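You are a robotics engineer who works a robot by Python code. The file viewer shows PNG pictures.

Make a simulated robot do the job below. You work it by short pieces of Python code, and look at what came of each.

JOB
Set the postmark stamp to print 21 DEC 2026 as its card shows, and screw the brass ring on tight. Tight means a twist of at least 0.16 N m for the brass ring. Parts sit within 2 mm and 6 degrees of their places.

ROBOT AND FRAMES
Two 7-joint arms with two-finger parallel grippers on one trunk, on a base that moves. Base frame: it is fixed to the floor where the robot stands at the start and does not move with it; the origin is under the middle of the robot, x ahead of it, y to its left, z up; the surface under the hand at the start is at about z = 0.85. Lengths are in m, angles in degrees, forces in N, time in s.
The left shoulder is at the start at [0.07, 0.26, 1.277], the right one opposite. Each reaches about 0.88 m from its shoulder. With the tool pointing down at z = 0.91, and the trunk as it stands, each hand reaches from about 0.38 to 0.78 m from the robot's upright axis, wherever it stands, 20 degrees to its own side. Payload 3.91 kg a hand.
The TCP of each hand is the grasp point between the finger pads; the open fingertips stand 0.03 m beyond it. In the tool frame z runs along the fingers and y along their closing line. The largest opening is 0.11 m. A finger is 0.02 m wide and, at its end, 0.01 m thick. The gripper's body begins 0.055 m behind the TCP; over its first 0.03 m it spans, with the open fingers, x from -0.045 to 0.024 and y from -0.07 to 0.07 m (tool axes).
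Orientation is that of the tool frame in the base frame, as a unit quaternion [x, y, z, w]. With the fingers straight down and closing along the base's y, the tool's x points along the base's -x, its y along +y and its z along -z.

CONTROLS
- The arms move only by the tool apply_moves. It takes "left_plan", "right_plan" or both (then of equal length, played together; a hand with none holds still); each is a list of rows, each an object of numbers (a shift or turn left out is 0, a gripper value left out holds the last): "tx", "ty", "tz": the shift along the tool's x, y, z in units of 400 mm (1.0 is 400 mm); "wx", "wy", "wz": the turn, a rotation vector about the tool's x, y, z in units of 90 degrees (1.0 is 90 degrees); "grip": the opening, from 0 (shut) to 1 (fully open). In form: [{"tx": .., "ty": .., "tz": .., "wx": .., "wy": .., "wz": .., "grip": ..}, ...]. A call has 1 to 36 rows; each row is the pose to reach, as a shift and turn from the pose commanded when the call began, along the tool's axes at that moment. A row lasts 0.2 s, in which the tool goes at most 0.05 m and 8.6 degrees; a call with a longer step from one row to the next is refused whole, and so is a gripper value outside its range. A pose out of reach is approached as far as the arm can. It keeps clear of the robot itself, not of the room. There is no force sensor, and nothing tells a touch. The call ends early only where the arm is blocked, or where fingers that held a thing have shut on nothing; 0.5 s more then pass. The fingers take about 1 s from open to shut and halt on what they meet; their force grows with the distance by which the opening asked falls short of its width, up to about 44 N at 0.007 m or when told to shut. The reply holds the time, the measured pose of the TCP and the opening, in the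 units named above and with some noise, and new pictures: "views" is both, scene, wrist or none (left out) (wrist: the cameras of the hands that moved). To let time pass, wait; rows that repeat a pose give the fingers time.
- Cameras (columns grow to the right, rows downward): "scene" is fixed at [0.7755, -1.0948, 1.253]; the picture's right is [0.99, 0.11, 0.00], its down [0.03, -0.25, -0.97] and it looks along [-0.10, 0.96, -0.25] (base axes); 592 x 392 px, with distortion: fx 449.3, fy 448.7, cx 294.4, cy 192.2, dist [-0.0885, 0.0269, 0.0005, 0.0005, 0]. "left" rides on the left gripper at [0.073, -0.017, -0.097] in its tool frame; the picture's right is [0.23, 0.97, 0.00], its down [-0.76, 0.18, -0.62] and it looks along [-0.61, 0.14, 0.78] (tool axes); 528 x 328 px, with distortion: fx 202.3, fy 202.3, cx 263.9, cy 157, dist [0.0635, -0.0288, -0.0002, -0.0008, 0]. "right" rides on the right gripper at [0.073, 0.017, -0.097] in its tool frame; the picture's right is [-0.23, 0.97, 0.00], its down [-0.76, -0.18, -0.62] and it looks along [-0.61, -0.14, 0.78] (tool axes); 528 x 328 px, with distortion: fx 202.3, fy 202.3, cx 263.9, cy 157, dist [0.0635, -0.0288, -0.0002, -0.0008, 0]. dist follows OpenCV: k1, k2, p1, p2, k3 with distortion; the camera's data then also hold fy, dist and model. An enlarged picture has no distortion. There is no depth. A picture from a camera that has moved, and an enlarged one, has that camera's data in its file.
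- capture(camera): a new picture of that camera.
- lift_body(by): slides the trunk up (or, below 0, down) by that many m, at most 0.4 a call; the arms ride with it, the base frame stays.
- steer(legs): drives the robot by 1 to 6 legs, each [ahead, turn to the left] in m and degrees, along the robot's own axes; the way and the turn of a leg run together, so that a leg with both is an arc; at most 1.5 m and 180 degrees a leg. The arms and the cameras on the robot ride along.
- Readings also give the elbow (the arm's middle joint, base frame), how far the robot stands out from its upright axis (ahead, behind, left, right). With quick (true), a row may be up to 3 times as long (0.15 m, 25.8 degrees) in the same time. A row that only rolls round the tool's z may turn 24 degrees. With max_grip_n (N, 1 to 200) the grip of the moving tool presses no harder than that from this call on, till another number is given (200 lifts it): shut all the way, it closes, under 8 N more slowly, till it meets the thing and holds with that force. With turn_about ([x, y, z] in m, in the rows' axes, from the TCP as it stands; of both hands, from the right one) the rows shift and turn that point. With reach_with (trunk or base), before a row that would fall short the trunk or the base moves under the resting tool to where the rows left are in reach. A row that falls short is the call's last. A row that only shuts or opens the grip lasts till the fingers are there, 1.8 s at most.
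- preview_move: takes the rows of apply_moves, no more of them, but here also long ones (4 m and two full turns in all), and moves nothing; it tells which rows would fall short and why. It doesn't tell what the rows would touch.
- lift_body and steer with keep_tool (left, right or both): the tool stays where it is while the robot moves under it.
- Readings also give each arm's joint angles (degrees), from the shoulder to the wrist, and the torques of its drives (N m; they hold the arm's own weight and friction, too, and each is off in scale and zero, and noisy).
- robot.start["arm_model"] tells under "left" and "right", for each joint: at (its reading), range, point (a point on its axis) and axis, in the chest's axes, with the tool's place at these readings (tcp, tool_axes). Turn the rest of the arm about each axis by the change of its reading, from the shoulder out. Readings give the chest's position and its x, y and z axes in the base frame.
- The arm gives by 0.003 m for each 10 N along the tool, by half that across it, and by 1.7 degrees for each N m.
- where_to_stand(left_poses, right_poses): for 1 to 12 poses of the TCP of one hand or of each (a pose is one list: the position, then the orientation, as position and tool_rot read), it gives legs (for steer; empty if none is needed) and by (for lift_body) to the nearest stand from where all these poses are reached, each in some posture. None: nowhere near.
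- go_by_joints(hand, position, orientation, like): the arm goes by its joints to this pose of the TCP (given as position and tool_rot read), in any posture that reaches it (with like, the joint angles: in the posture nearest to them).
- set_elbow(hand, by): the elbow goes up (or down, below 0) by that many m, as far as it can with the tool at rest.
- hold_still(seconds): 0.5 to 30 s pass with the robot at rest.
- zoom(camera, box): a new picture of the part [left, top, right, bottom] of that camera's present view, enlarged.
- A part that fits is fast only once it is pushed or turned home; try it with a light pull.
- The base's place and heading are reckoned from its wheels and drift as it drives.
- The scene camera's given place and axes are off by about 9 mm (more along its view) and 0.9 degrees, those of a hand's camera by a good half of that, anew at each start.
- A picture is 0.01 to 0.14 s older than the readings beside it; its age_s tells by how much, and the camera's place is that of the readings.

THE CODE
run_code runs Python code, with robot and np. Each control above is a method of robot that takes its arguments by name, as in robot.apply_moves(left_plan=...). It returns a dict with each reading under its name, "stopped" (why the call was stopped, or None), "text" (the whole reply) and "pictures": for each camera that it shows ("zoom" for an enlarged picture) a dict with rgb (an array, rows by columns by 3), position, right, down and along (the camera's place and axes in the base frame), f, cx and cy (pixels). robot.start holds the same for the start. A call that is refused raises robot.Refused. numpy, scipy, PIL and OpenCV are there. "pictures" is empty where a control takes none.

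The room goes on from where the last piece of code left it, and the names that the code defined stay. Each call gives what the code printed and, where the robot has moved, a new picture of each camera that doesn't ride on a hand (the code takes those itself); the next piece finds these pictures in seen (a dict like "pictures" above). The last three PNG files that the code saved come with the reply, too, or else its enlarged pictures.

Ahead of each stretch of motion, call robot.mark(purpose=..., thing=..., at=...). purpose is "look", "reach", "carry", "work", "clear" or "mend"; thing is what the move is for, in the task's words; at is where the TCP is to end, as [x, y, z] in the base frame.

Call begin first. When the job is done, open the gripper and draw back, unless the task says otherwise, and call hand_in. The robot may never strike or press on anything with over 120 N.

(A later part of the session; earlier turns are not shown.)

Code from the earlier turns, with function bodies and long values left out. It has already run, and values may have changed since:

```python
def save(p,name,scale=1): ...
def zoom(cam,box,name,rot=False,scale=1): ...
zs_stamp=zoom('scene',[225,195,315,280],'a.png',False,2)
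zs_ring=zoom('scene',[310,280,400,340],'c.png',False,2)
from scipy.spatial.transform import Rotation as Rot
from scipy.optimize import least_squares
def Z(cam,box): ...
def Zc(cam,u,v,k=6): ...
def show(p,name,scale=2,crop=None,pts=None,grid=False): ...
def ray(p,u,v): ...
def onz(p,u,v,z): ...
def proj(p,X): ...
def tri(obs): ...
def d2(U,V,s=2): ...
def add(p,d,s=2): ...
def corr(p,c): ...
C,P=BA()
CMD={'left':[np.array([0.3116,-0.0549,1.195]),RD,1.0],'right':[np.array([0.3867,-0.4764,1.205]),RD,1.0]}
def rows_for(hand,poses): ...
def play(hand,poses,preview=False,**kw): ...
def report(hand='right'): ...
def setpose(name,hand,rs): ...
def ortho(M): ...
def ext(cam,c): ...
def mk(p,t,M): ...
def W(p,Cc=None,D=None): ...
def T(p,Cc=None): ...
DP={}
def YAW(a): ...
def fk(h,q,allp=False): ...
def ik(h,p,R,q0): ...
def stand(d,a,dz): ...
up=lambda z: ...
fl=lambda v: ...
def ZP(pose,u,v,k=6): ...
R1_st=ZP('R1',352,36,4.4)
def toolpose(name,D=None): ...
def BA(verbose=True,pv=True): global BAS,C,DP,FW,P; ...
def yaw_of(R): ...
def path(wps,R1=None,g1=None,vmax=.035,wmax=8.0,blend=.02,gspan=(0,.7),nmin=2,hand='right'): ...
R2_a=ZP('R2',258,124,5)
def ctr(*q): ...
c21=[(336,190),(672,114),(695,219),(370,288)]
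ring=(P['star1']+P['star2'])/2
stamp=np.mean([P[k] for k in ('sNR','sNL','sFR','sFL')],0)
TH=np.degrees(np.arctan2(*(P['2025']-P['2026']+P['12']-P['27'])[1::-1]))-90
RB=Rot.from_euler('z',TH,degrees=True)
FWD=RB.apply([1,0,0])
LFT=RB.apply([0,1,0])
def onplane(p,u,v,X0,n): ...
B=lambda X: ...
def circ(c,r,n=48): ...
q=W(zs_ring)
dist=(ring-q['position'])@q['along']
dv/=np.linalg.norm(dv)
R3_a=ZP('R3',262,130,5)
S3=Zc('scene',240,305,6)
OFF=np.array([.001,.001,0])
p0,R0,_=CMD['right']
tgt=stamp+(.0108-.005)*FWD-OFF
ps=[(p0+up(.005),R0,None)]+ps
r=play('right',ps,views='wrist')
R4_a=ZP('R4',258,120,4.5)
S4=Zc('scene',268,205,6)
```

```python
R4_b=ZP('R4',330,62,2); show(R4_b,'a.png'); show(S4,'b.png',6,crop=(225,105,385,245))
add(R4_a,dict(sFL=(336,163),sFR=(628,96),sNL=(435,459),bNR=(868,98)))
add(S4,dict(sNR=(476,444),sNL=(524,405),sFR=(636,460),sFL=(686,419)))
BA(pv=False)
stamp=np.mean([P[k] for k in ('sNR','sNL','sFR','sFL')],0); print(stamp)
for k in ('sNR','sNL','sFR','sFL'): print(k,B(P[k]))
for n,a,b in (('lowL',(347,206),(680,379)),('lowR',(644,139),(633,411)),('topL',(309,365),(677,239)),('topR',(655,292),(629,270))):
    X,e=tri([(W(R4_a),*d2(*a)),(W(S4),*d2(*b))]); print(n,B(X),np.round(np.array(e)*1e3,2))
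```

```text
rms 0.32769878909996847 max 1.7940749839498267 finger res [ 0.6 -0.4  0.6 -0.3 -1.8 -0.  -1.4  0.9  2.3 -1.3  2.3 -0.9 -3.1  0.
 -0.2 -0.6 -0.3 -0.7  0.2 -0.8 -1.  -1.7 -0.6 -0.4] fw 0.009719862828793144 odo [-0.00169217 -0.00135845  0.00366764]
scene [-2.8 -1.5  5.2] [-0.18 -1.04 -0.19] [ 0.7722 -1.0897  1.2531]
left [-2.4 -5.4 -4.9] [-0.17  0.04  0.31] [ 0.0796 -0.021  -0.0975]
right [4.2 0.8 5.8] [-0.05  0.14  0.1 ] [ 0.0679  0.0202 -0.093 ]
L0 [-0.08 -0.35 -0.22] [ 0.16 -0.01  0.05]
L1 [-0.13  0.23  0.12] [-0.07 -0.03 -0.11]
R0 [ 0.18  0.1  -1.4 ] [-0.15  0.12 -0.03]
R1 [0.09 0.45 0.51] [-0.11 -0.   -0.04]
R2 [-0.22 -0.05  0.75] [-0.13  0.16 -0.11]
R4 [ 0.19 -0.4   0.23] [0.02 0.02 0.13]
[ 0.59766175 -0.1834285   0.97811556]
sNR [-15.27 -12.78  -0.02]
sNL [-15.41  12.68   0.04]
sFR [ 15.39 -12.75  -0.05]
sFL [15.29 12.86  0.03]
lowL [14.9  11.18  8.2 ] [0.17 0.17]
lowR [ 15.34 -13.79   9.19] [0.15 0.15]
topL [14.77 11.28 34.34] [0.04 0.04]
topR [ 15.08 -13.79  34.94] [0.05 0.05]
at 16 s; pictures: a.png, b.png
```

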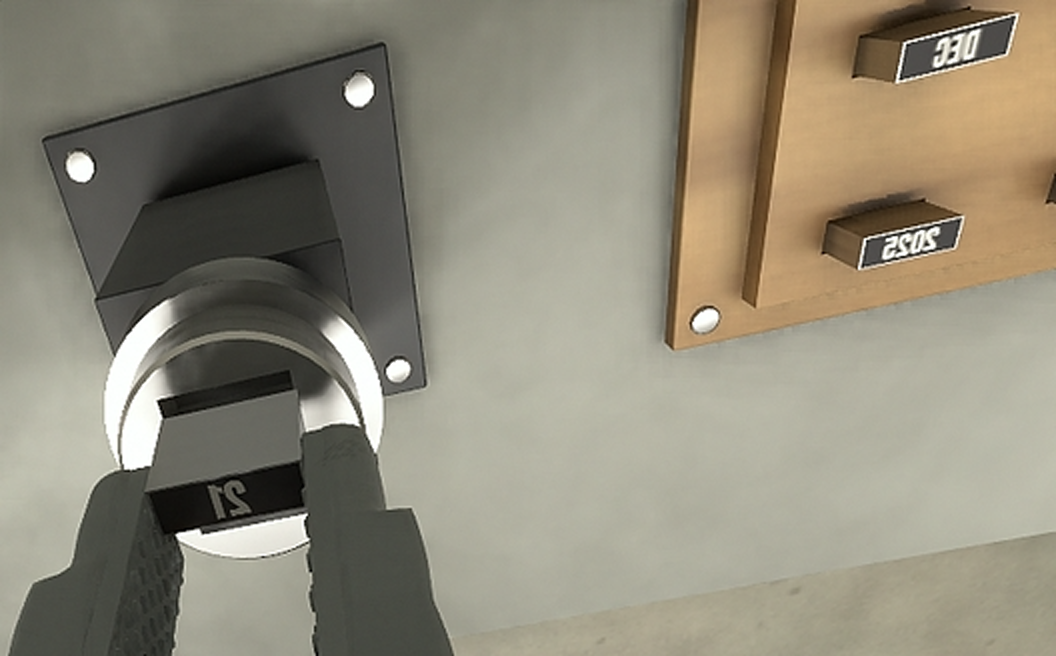

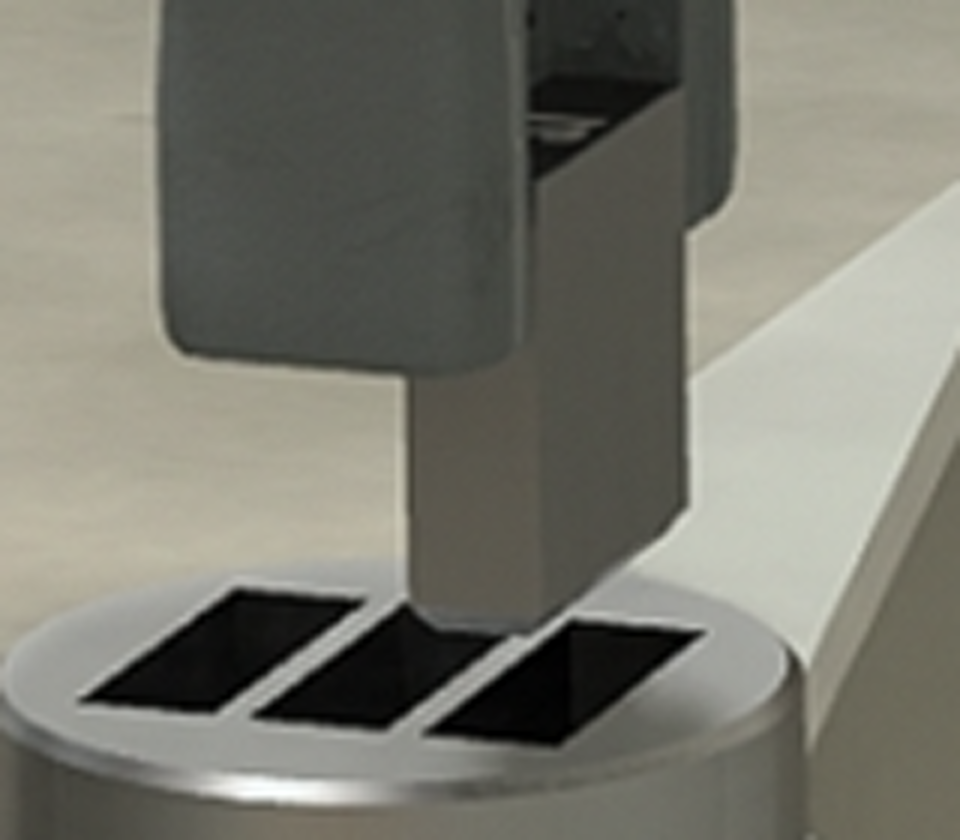

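```python
add(R4_b,{'bFL':(80,166),'bFR':(359,89),'DEC':ctr((903,41),(1020,12),(1004,57),(895,83)),'2025':ctr((863,237),(965,213),(953,247),(858,270)),'rNL':(705,320)})
BA(verbose=False); stamp=np.mean([P[k] for k in ('sNR','sNL','sFR','sFL')],0); print(stamp,DP['R4'])
for n,a,b in (('slotL',(336,163),(686,419)),('slotR',(628,96),(636,460)),('lowL',(347,206),(680,379)),('lowR',(644,139),(630.5,413))):
    X,e=tri([(W(R4_a),*d2(*a)),(W(S4),*d2(*b))]); print(n,B(X),np.round(np.array(e)*1e3,2))
p0,R0,_=CMD['right']; a=p0+.0013*LFT
ps=[(a-up(z),R0,None) for z in (.002,.004,.006,.008,.010,.011)]
robot.mark(purpose='carry',thing='day type 21',at=fl(a-up(.0235)))
r=play('right',ps); setpose('R5','right',[r])
R5_a=ZP('R5',258,120,4.5); S5=Zc('scene',268,205,6)
show(R5_a,'b.png');show(S5,'c.png',6,crop=(225,105,385,245))
```

```text
[ 0.59760841 -0.18341578  0.97808714] [ 1.95104433e-04 -4.01269861e-04  3.50872573e-04  8.09814747e-05
  5.04861752e-04  1.76837898e-03]
slotL [15.46 12.78  0.2 ] [0.09 0.09]
slotR [ 15.39 -12.74  -0.17] [0.13 0.13]
lowL [14.9  11.19  8.19] [0.17 0.17]
lowR [ 15.01 -13.81   8.75] [0.02 0.02]
t 17.1 stopped None pos [ 0.6039 -0.1829  1.0224] err mm [ 1.2  1.8 -0.6] rot err [ 0.12  0.1  -0.15] gap 0.024
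  q [-34.8, 135.4, 28.6, 134.2, -53.8, 15.2, 15.1] tau [11.82, 6.24, 6.51, -2.35, -0.04, -0.22, 0.38] chest [0.1165, 0.02, 1.1973]
at 17 s; pictures: scene, b.png, c.png
```

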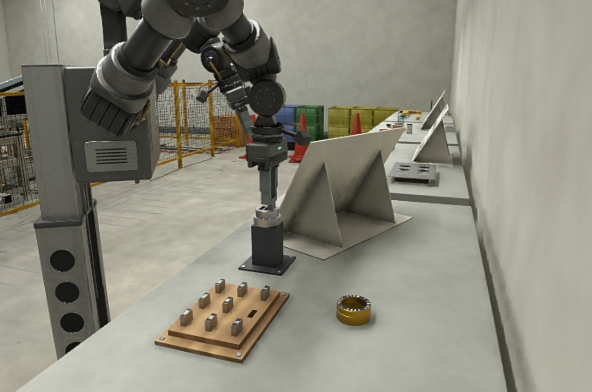

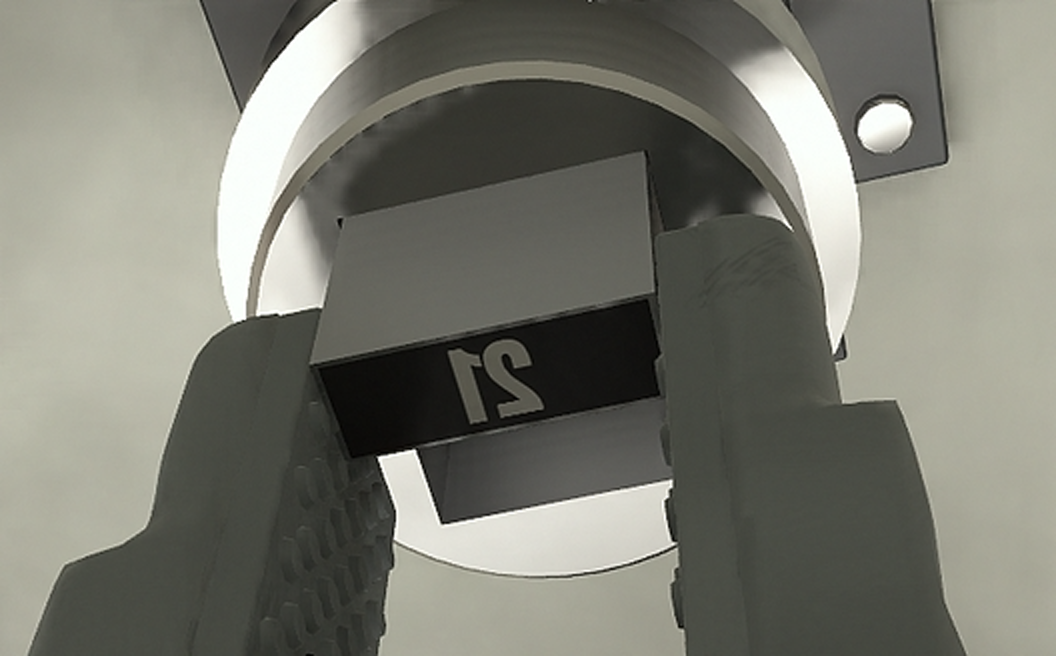

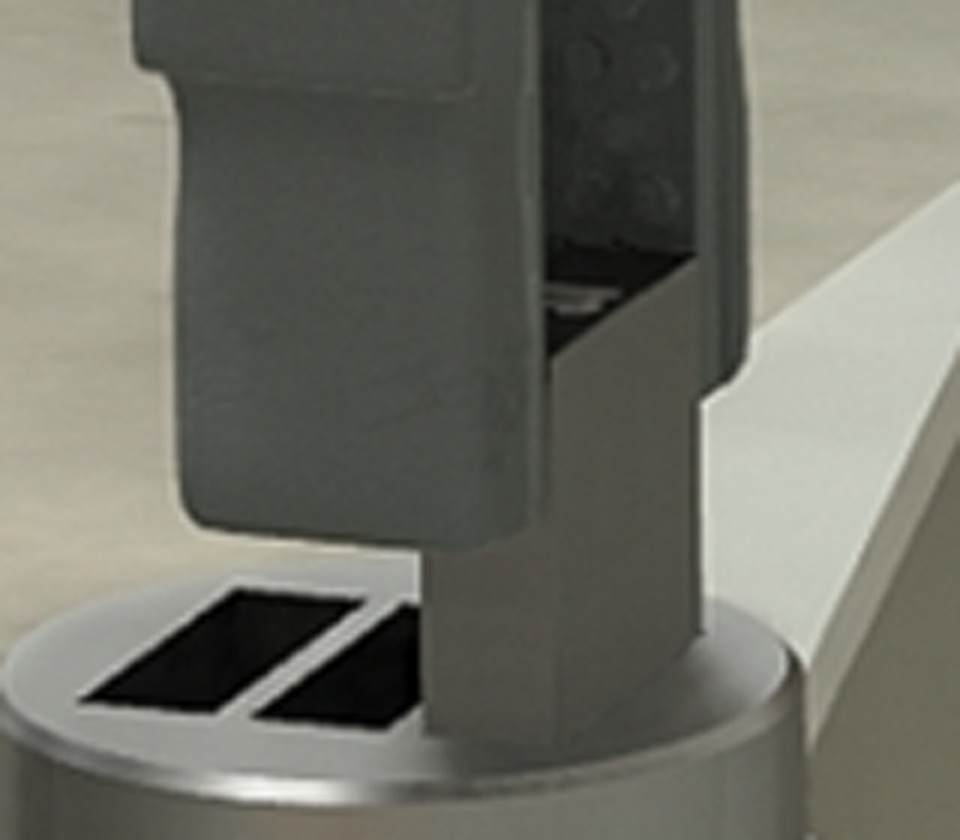

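```python
p0,R0,_=CMD['right']; a=p0-.0003*FWD
ps=[(a-up(z),R0,None) for z in (.003,.007,.010,.0125,.014)]
robot.mark(purpose='work',thing='day type 21',at=fl(ps[-1][0]))
r=play('right',ps); setpose('R6','right',[r])
R6_a=ZP('R6',258,120,4.5); S6=Zc('scene',268,205,6)
show(R6_a,'b.png');show(S6,'c.png',6,crop=(225,125,385,265))
```

```text
t 18.4 stopped None pos [ 0.6038 -0.1845  1.0107] err mm [1.4 0.2 1.7] rot err [-0.01 -0.11 -0.15] gap 0.024
  q [-36.7, 135.4, 28.2, 134.4, -53.1, 12.8, 15.2] tau [10.51, 5.77, 4.98, -1.09, 0.16, -0.1, 0.4] chest [0.1154, 0.0198, 1.1978]
at 18 s; pictures: scene, b.png, c.png
```

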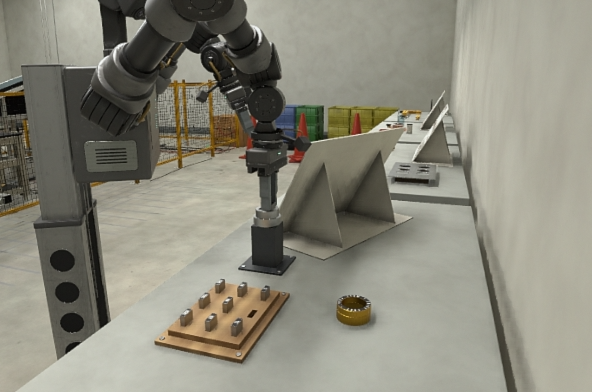

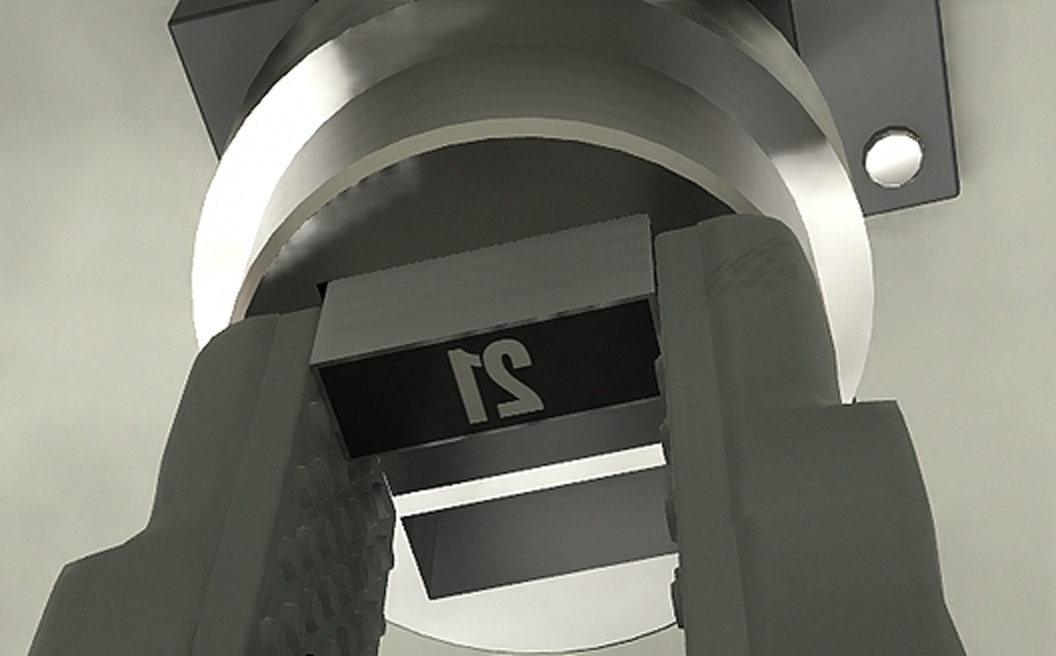

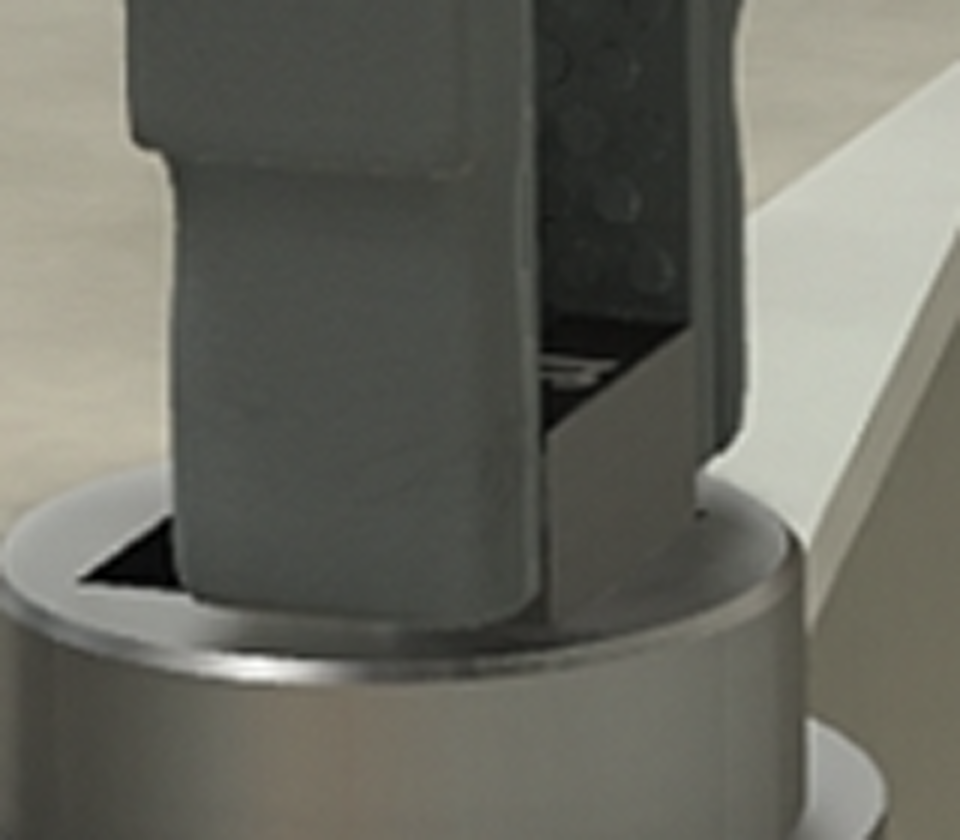

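```python
SEAT1=CMD['right'][0].copy()
def release_and_rise(thing,gap=.042,h=.03):
    p0,R0,_=CMD['right']
    ps=[(p0+up(.002),R0,None),(p0+up(.002),R0,gap/.11)]+[(p0+up(z),R0,None) for z in (.008,.019,h)]
    robot.mark(purpose='clear',thing=thing,at=fl(ps[-1][0])); return play('right',ps)
r=release_and_rise('day type 21')
assert r['right_finger_gap']>.035
S7=Zc('scene',268,205,6); show(S7,'a.png',4,crop=(200,105,400,285))
p0,R0,_=CMD['right']
tgt=P['DEC']-.005*FWD-np.array([.0013,.001,0]); tgt[2]=.9069+.012
ps=path([np.array([p0[0]-.005,-.27,p0[2]+.005]),tgt+up(.06),tgt],vmax=.035,blend=[.04,.04])
print(np.array([p for p,_,_ in ps]).round(3))
robot.mark(purpose='reach',thing='month type DEC',at=fl(tgt-up(.012)))
r=play('right',ps); setpose('R8','right',[r])
R8_a=ZP('R8',258,124,5); S8=Zc('scene',240,290,6)
show(R8_a,'b.png');show(S8,'c.png')
```

```text
t 20.0 stopped None pos [ 0.6029 -0.1834  1.0404] err mm [0.5 1.3 1.4] rot err [-0.01 -0.11 -0.15] gap 0.0418
  q [-31.7, 135.7, 28.6, 134.2, -54.5, 18.0, 15.1] tau [11.43, 6.05, 6.28, -2.58, 0.0, -0.19, 0.41] chest [0.1171, 0.02, 1.1974]
[[ 0.602 -0.196  1.04 ]
 [ 0.6   -0.218  1.041]
 [ 0.598 -0.252  1.041]
 [ 0.594 -0.284  1.032]
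 [ 0.588 -0.312  1.015]
 [ 0.583 -0.339  0.995]
 [ 0.578 -0.359  0.969]
 [ 0.578 -0.363  0.944]
 [ 0.578 -0.363  0.927]
 [ 0.578 -0.363  0.919]]
t 22.5 stopped None pos [ 0.5771 -0.362   0.9187] err mm [-0.4  1.3 -0.2] rot err [ 0.12  0.1  -0.15] gap 0.0418
  q [-10.8, 105.4, -9.0, 128.6, -64.9, -0.3, -20.1] tau [7.48, 11.94, 7.0, 0.55, -0.01, -0.2, 0.4] chest [0.1174, 0.0215, 1.1952]
at 23 s; pictures: scene, a.png, b.png, c.png
```

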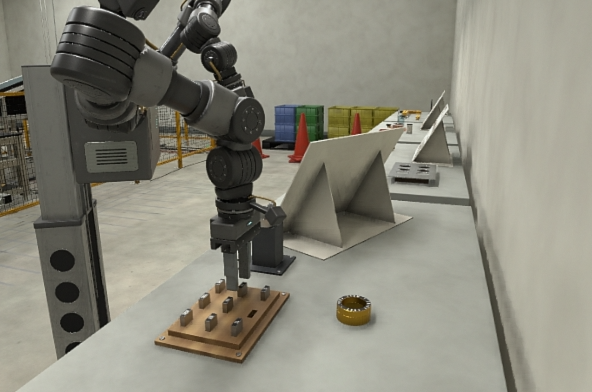

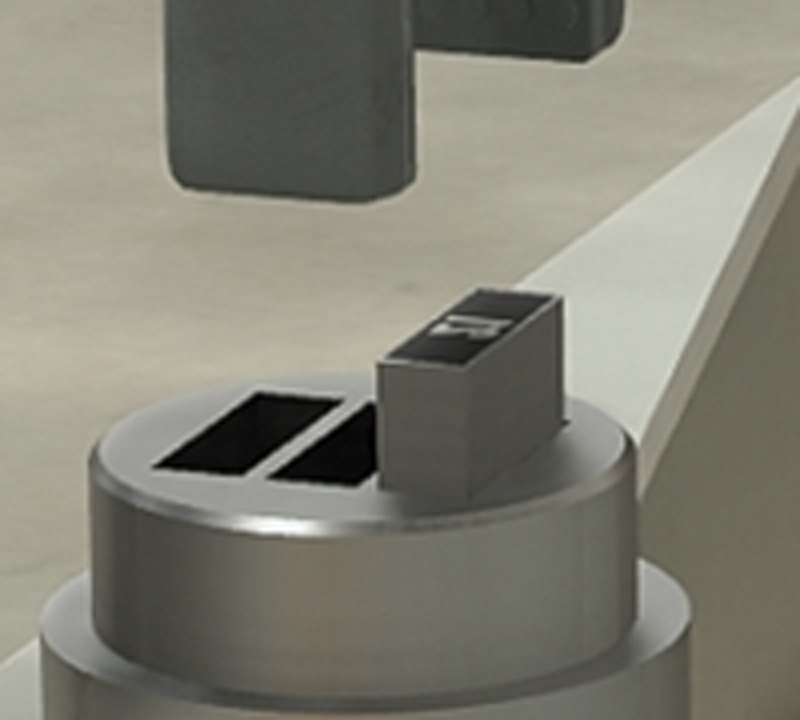

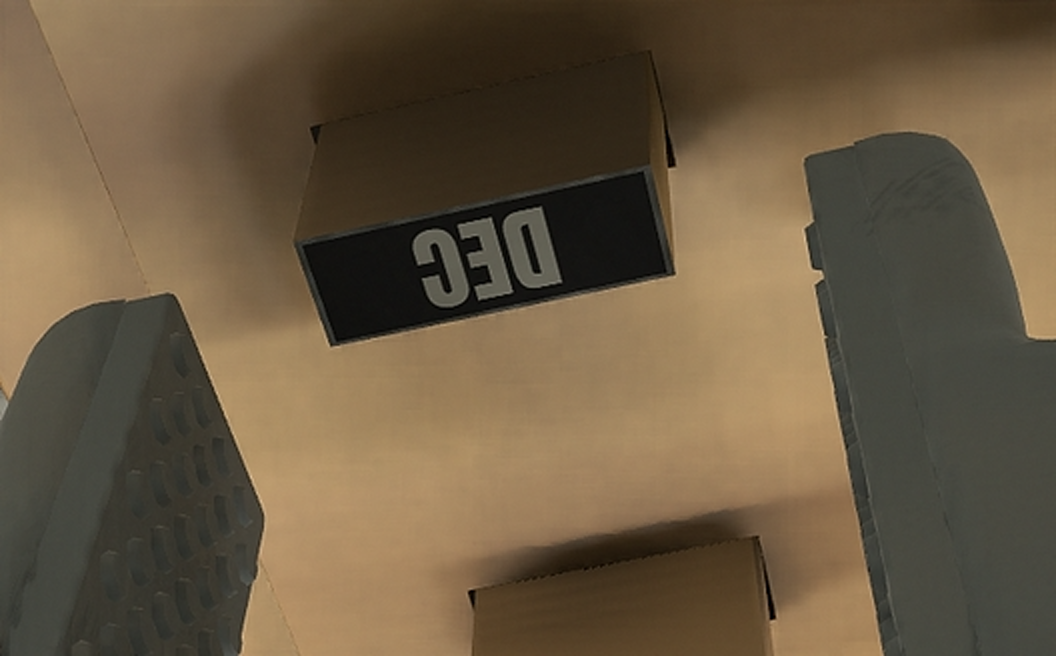

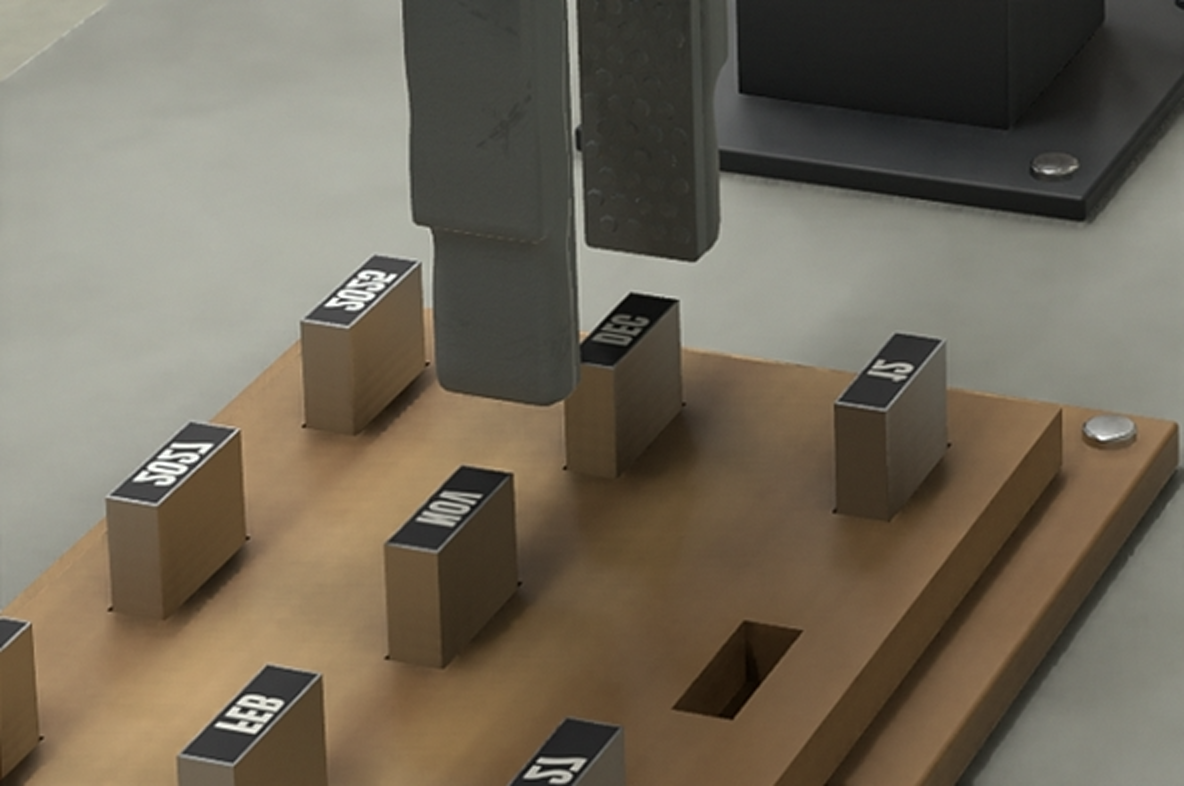

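```python
def slug_in_tool(p,cs,w=.02495,t=.00828):
    L=np.array([[t/2,-w/2,0],[t/2,w/2,0],[-t/2,w/2,0],[-t/2,-w/2,0]]); q=T(p)
    idx=[i for i,c in enumerate(cs) if c is not None]; uv=np.array([d2(*cs[i]) for i in idx])
    f=lambda x:(proj(q,x[:3]+Rot.from_rotvec([0,0,x[3]]).apply(L[idx]))-uv).ravel()
    s=least_squares(f,[.005,0,.03,0],x_scale=1e-3); print((s.x[:3]*1e3).round(2),np.degrees(s.x[3]).round(2),np.abs(s.fun).max().round(2)); return s.x
slug_in_tool(R2_a,c21)
slug_in_tool(R4_a,[(309,365),(655,292),None,(348,460)])
cD=[(294,242),(649,164),(676,274),(330,347)]
x=slug_in_tool(R8_a,cD)
tp,tR=toolpose('R8'); print(tR.inv().apply(onz(W(R8_a),*d2(*ctr(*cD)),P['DEC'][2])-tp)*1e3)
tp,tR=toolpose('R4'); print(tR.inv().apply(stamp+RB.apply([.0149-.0041,-.00125,.0346])-tp)*1e3)
```

```text
[ 4.18  0.72 43.45] -0.22 0.31
[ 5.4  -0.07 21.18] -0.13 0.88
[ 5.65 -0.87 32.96] -0.18 0.58
[ 5.32783704 -0.99349193 33.64789038]
[ 5.68500201 -0.07597868 20.75993291]
at 23 s; pictures: none, as the robot has not moved
```

```python
def grasp(thing,d):
    p0,R0,_=CMD['right']; tgt=p0+R0.apply(d)
    ps=path([tgt],vmax=.006)
    robot.mark(purpose='reach',thing=thing,at=fl(tgt))
    r=play('right',ps+[(tgt,R0,0.0)],max_grip_n=25)
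    assert .022<r['right_finger_gap']<.026 and r['stopped'] is None
def carry(thing,k,zh):
    p0,R0,_=CMD['right']
    tgt=SEAT1-k*.01085*FWD+.0002*LFT; tgt[2]=zh
    ps=path([p0+up(.06),np.array([tgt[0]*.7+p0[0]*.3,-.28,1.06]),np.array([*tgt[:2],1.06]),tgt],vmax=.035,blend=[.03,.05,.02])
    ps=[(p0+up(.004),R0,None)]+ps
    print(np.array([p for p,_,_ in ps]).round(3))
    r=play('right',ps,preview=True); assert 'every row' in r['text']
    robot.mark(purpose='carry',thing=thing,at=fl([*tgt[:2],SEAT1[2]]))
    return play('right',ps)
grasp('month type DEC',[.0001,-.0009,.012])
r=carry('month type DEC',1,1.0435); setpose('R9','right',[r])
R9_a=ZP('R9',258,112,4.5); S9=Zc('scene',268,205,6)
show(R9_a,'b.png');show(S9,'c.png',6,crop=(225,85,385,245))
```

```text
t 25.1 stopped None pos [ 0.5783 -0.3628  0.9058] err mm [ 0.5 -0.3 -1.1] rot err [ 0.12  0.1  -0.15] gap 0.024
  q [-14.3, 104.1, -7.0, 127.7, -64.5, -1.9, -20.7] tau [6.46, 11.58, 7.74, -0.16, -0.09, -0.09, 0.33] chest [0.1173, 0.0213, 1.1952]
[[ 0.578 -0.362  0.911]
 [ 0.578 -0.362  0.918]
 [ 0.578 -0.362  0.941]
 [ 0.579 -0.354  0.973]
 [ 0.581 -0.334  0.999]
 [ 0.584 -0.311  1.024]
 [ 0.586 -0.286  1.046]
 [ 0.589 -0.254  1.058]
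 [ 0.59  -0.221  1.06 ]
 [ 0.591 -0.196  1.06 ]
 [ 0.592 -0.182  1.052]
 [ 0.592 -0.182  1.044]]
every row is in reach
t 27.9 stopped None pos [ 0.5929 -0.1821  1.0441] err mm [1.2 0.3 0.6] rot err [ 0.12  0.1  -0.15] gap 0.024
  q [-30.4, 136.1, 28.7, 136.1, -53.9, 18.5, 17.0] tau [11.58, 6.18, 6.53, -2.72, -0.01, -0.21, 0.37] chest [0.1178, 0.0205, 1.197]
at 28 s; pictures: scene, b.png, c.png
```

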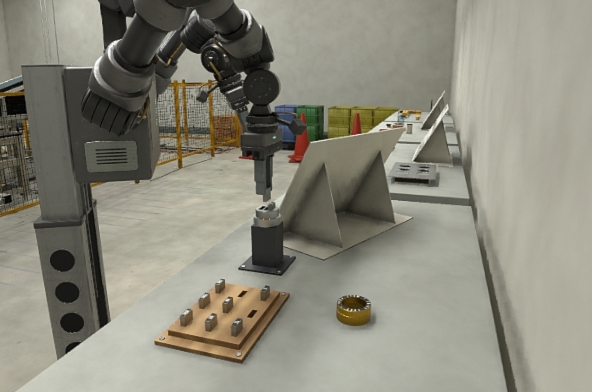

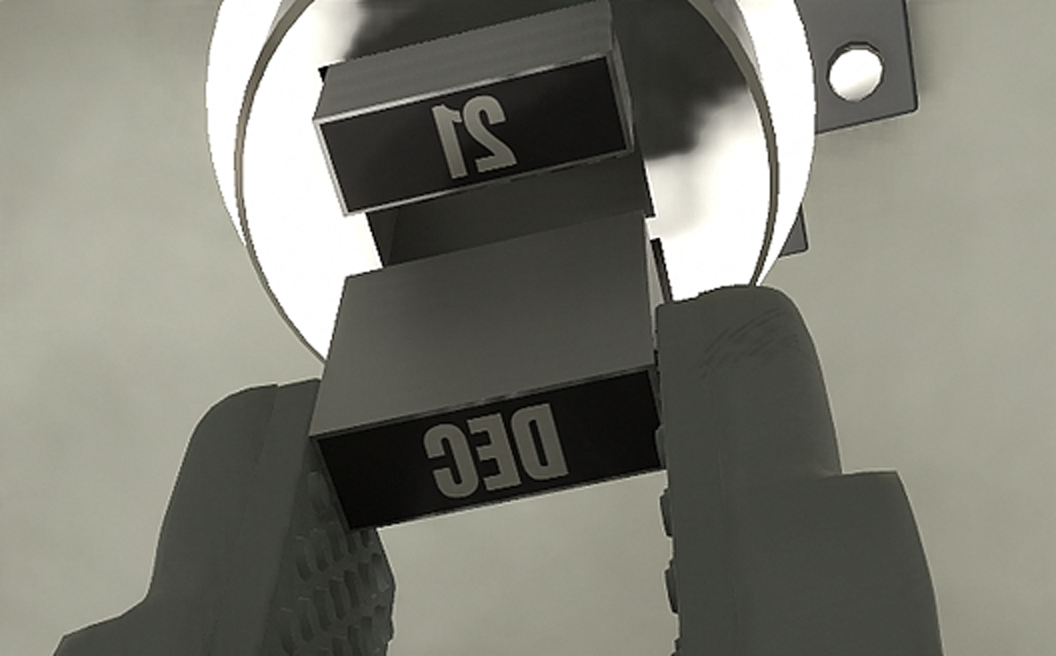

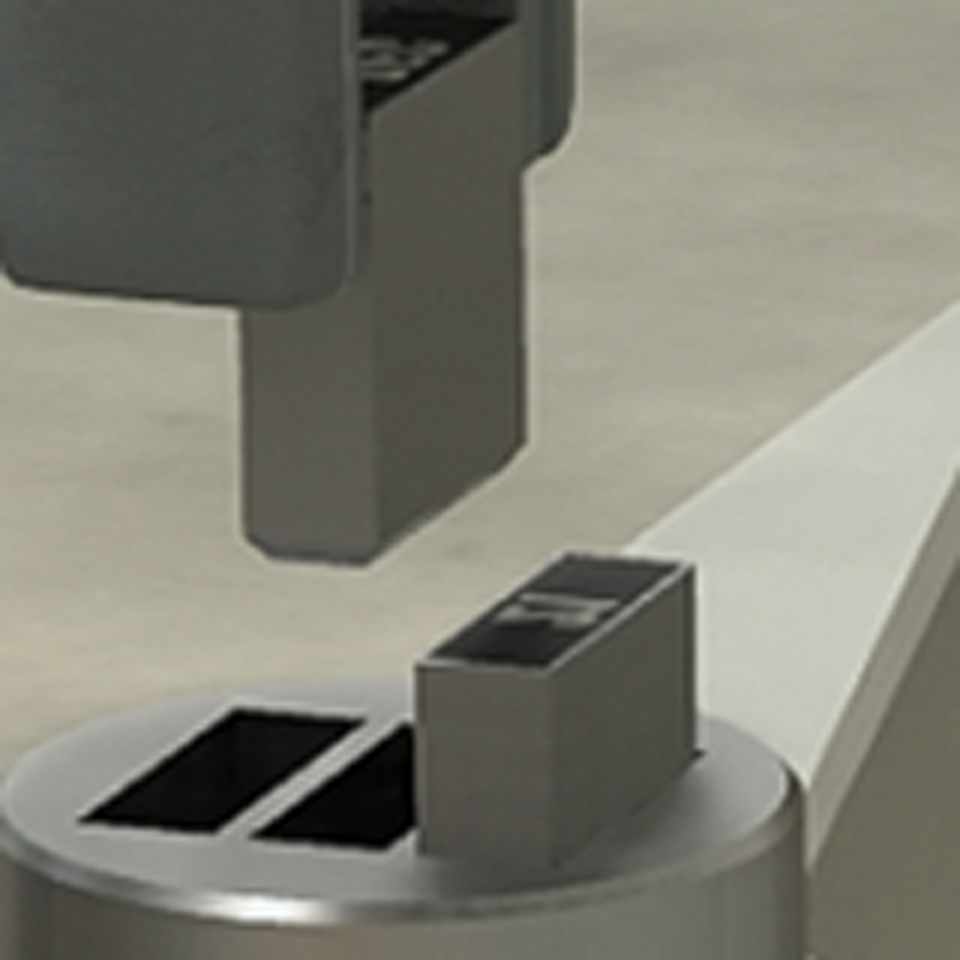

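```python
SB=lambda x,y,z=0: stamp+RB.apply(np.array([x,y,z])*1e-3)
def locate(p,pairs,s=2):
    X=np.array([a for a,_ in pairs]); uv=np.array([d2(*b,s) for _,b in pairs]); n=p['pose']
    f=lambda d:np.r_[((proj(W(p,None,{n:d}),X)-uv)/.5).ravel(),d[:3]/.0008,d[3:]/np.radians(.15)]
    so=least_squares(f,np.zeros(6),x_scale=1e-3); DP[n]=so.x; print('pose corr',(so.x[:3]*1e3).round(2),np.degrees(so.x[3:]).round(2),'max res px',np.abs(so.fun[:-6]).max()*.5)
def dc(U,V,x0,y0,s=6): return ((U+.5)/s-.5+x0,(V+.5)/s-.5+y0)
locate(R9_a,[(P['sFL'],(318,69)),(P['bNR'],(856,72)),(SB(-4.45,-12.75),(655,215)),(SB(-6.45,-12.75),(661,237))])
for n,a,b in (('lowL',(345,277),(527,441)),('lowR',(644,210),(378,552)),('topL',(309,436),(519,19)),('21L',(313,120),(695,563)),('21R',(612,51),(551,671))):
    X,e=tri([(W(R9_a),*d2(*a)),(W(S9),*dc(*b,225,85))]); print(n,B(X),np.round(np.array(e)*1e3,2))
a=slug_in_tool(R9_a,[(309,436),(655,364),None,(348,531)]); b=slug_in_tool(R9_a,[(313,120),(612,51),(635,150),(344,217)]); print((b-a)[:3]*1e3)
```

```text
pose corr [-0.62 -0.74 -0.37] [ 0.01  0.08 -0.05] max res px 0.4396853489147077
lowL [ 4.28 12.11 18.72] [0.01 0.01]
lowR [  4.28 -12.88  18.53] [0.16 0.16]
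topL [ 4.31 12.03 45.01] [0.1 0.1]
21L [15.07 12.02 12.01] [0. 0.]
21R [ 15.05 -12.78  12.13] [0.17 0.17]
[ 5.22 -0.09 21.38] 0.01 0.96
[ 1.628e+01 -4.000e-02  5.366e+01] 0.01 0.54
[11.05336538  0.04788135 32.28149656]
at 28 s; pictures: none, as the robot has not moved
```

```python
def insert(thing,df,dl,D):
    p0,R0,_=CMD['right']; a=p0+df*FWD+dl*LFT
    zs=[.004,.009,.013,.0155,.018,.021,.025,.029,.0325,.035]
    ps=[(a-up(z*D/.035),R0,None) for z in zs]
    robot.mark(purpose='work',thing=thing,at=fl(ps[-1][0])); return play('right',ps)
r=insert('month type DEC',-.0004,.0003,.0348); setpose('R10','right',[r])
R10_a=ZP('R10',258,112,4.5); S10=Zc('scene',268,205,6)
show(R10_a,'b.png');show(S10,'c.png',6,crop=(215,125,385,265))
```

```text
t 30.2 stopped None pos [ 0.5914 -0.18    1.0108] err mm [-0.   2.1  2.1] rot err [-0.03 -0.34 -0.04] gap 0.024
  q [-36.1, 136.2, 27.9, 136.8, -52.1, 11.8, 17.6] tau [9.95, 5.3, 4.82, 0.84, 0.66, 0.5, 0.4] chest [0.1169, 0.022, 1.1969]
at 30 s; pictures: scene, b.png, c.png
```

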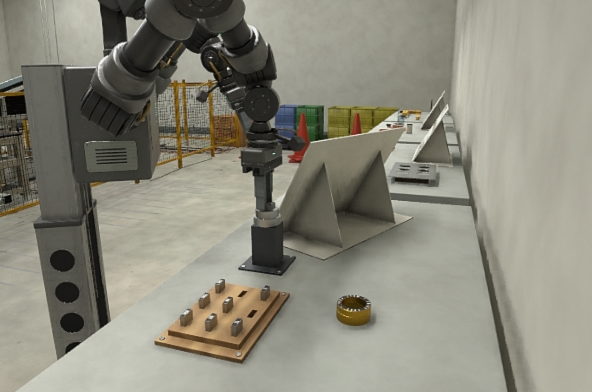

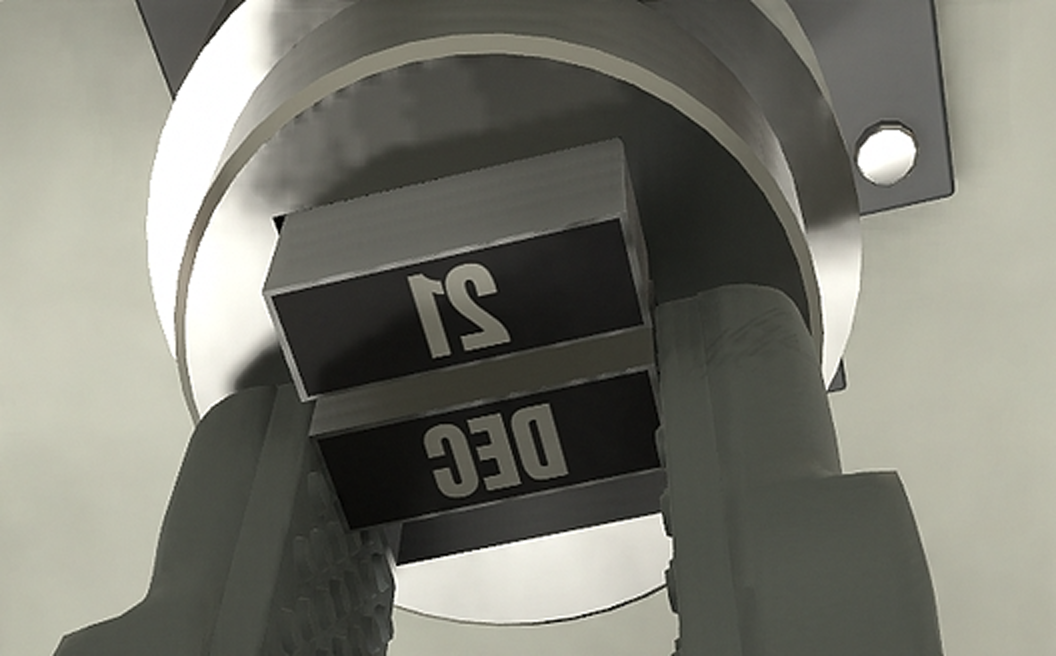

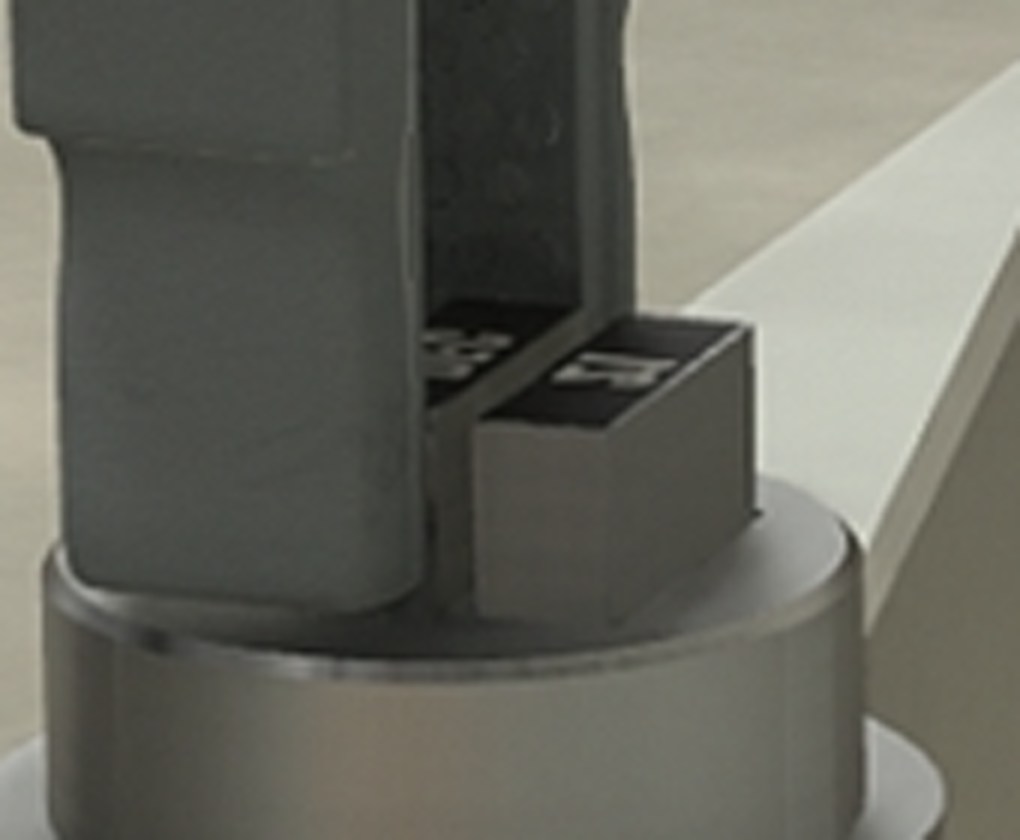

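```python
SEAT2=CMD['right'][0].copy()
r=release_and_rise('month type DEC')
assert r['right_finger_gap']>.035
S11=Zc('scene',268,205,6); show(S11,'a.png',4,crop=(200,105,400,285))
p0,R0,_=CMD['right']
tgt=P['2026']-.005*FWD-np.array([.0011,.0005,0]); tgt[2]=.9069+.012
ps=path([np.array([p0[0]-.02,-.27,p0[2]+.003]),tgt+up(.06),tgt],vmax=.04,blend=[.04,.05])
r=play('right',ps,preview=True); assert 'every row' in r['text']
robot.mark(purpose='reach',thing='year type 2026',at=fl(tgt-up(.012)))
r=play('right',ps); setpose('R12','right',[r])
R12_a=ZP('R12',258,124,5); S12=Zc('scene',195,310,6)
show(R12_a,'b.png');show(S12,'c.png')
```

```text
t 31.8 stopped None pos [ 0.5918 -0.1802  1.0377] err mm [ 0.4  1.9 -1. ] rot err [-0.08  0.35 -0.15] gap 0.0424
  q [-31.3, 136.5, 28.3, 136.2, -53.3, 17.6, 17.2] tau [11.83, 6.44, 6.39, -3.21, -0.17, -0.08, 0.39] chest [0.117, 0.0204, 1.1971]
every row is in reach
t 34.6 stopped None pos [ 0.5111 -0.471   0.9197] err mm [-0.1  1.   0.8] rot err [-0.08  0.35 -0.15] gap 0.0424
  q [31.3, 115.4, -63.0, 125.4, -54.7, 2.2, -42.4] tau [1.73, 10.71, 6.52, -1.03, 0.0, -0.22, 0.32] chest [0.1168, 0.0205, 1.1959]
at 35 s; pictures: scene, a.png, b.png, c.png
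```

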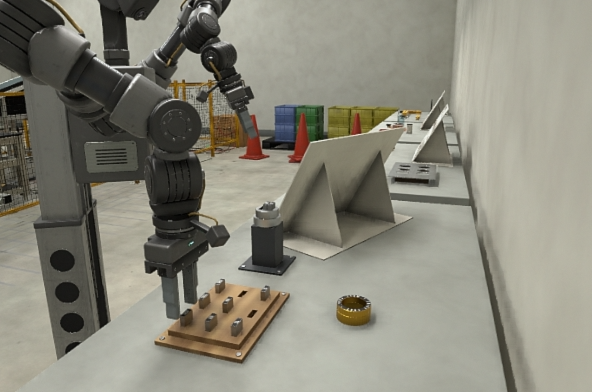

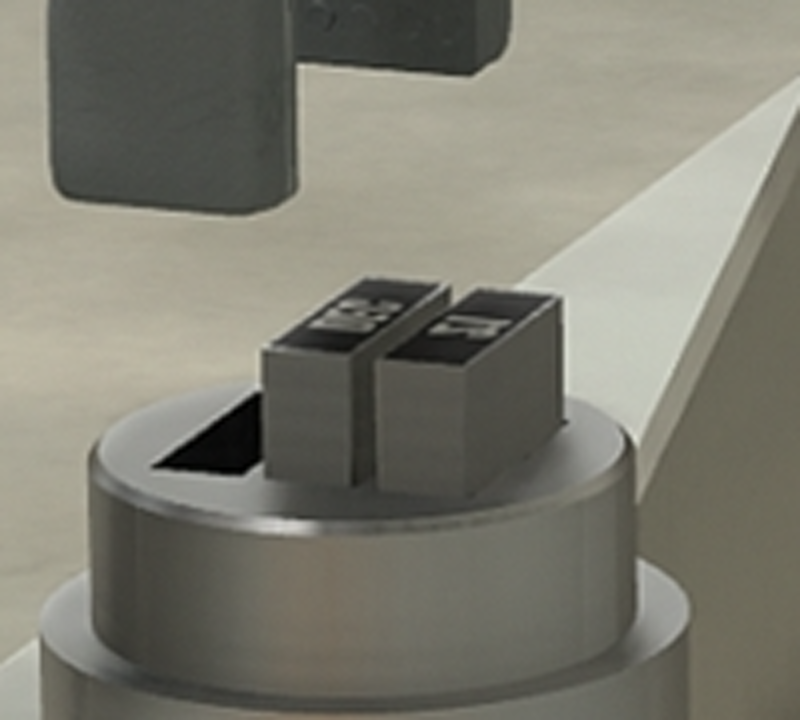

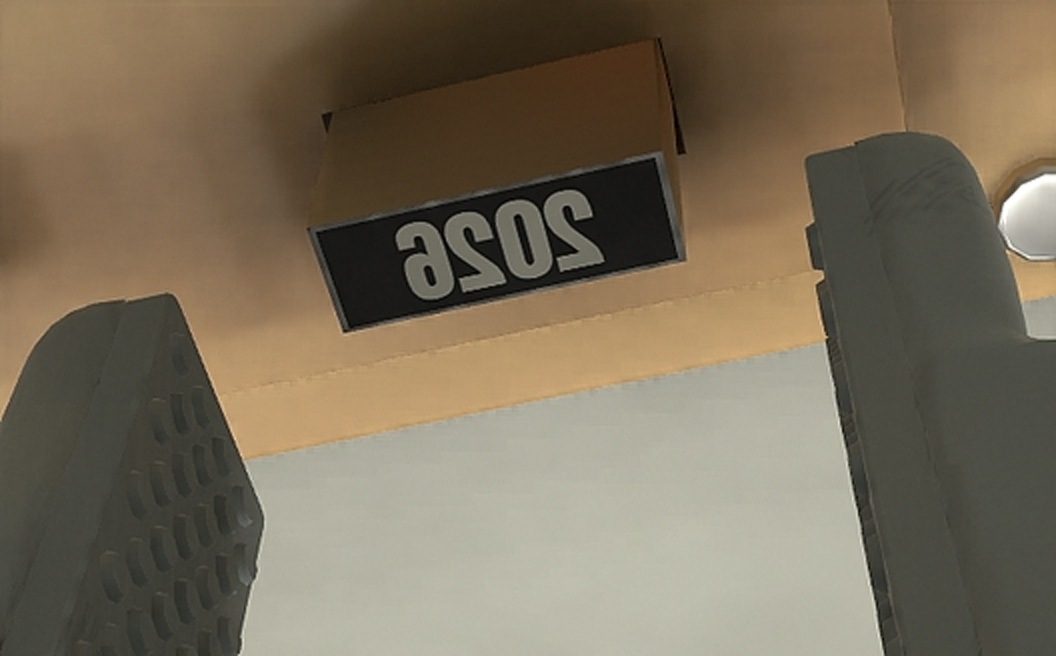

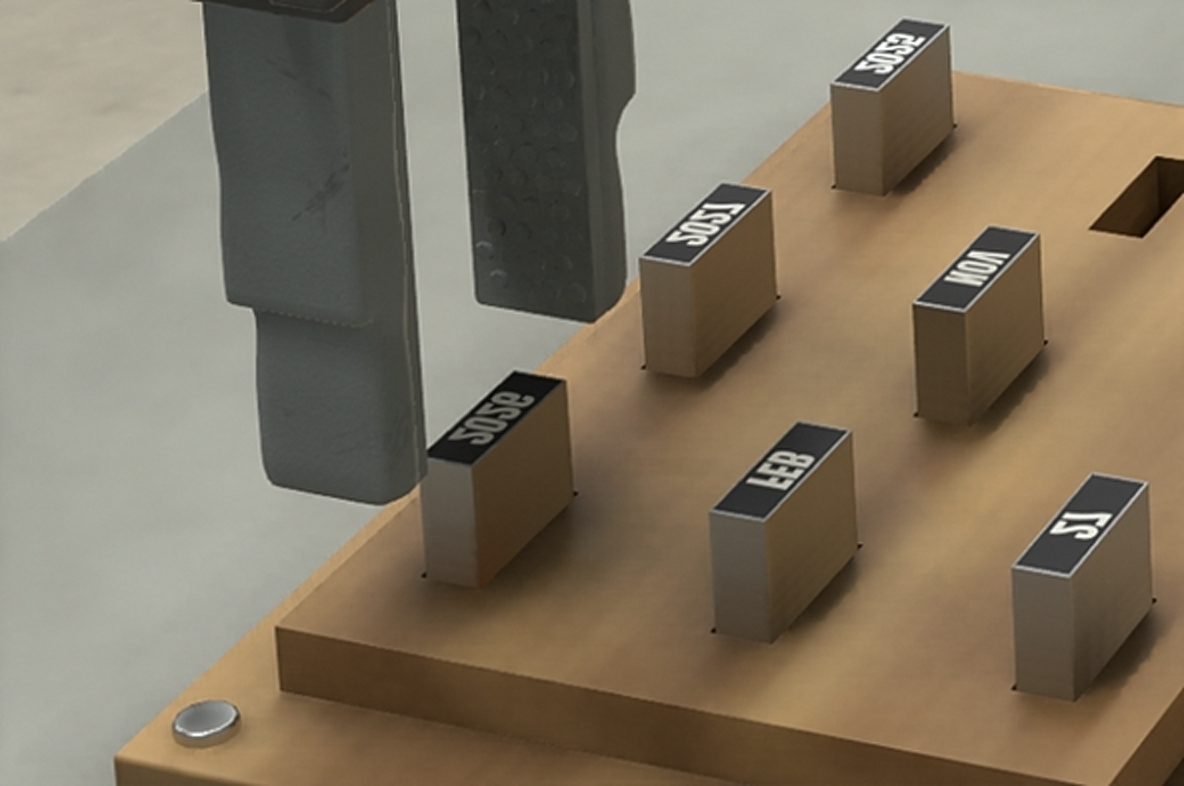

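```python
cY=[(308,228),(662,151),(686,260),(343,333)]
x=slug_in_tool(R12_a,cY)
tp,tR=toolpose('R12'); x2=tR.inv().apply(onz(W(R12_a),*d2(*ctr(*cY)),P['2026'][2])-tp); print(x2*1e3)
d=(x[:3]+x2)/2-[.0054,0,.0213]; print(d); assert abs(d[0])<.002 and abs(d[1])<.002 and .010<d[2]<.0145
grasp('year type 2026',d)
r=carry('year type 2026',2,1.0435); setpose('R13','right',[r])
R13_a=ZP('R13',256,104,4); S13=Zc('scene',268,205,6)
show(R13_a,'b.png');show(S13,'c.png',6,crop=(205,85,385,245))
```

```text
[ 5.720e+00 -1.000e-02  3.448e+01] -0.06 0.51
[5.64637654e+00 3.03022044e-02 3.46493430e+01]
[2.85240955e-04 1.24392353e-05 1.32645339e-02]
t 37.6 stopped None pos [ 0.5115 -0.4721  0.9052] err mm [ 0.1  0.  -0.4] rot err [ 0.04  0.46 -0.15] gap 0.0238
  q [31.0, 113.9, -64.7, 124.5, -53.3, 0.7, -42.9] tau [2.4, 11.93, 6.97, -0.49, -0.16, -0.09, 0.34] chest [0.1168, 0.0207, 1.1959]
[[ 0.511 -0.472  0.91 ]
 [ 0.511 -0.472  0.917]
 [ 0.511 -0.472  0.939]
 [ 0.515 -0.459  0.969]
 [ 0.522 -0.431  0.986]
 [ 0.529 -0.402  1.   ]
 [ 0.537 -0.373  1.015]
 [ 0.544 -0.343  1.029]
 [ 0.552 -0.314  1.043]
 [ 0.559 -0.283  1.054]
 [ 0.566 -0.251  1.059]
 [ 0.573 -0.218  1.06 ]
 [ 0.578 -0.193  1.06 ]
 [ 0.581 -0.18   1.052]
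 [ 0.581 -0.18   1.044]]
every row is in reach
t 41.1 stopped None pos [ 0.5837 -0.1781  1.0437] err mm [2.6 2.3 0.2] rot err [ 0.04  0.46 -0.15] gap 0.0238
  q [-30.7, 135.6, 30.7, 137.8, -54.9, 18.6, 19.0] tau [11.89, 6.45, 6.19, -3.36, -0.19, -0.12, 0.35] chest [0.1166, 0.021, 1.1958]
at 41 s; pictures: scene, b.png, c.png
```

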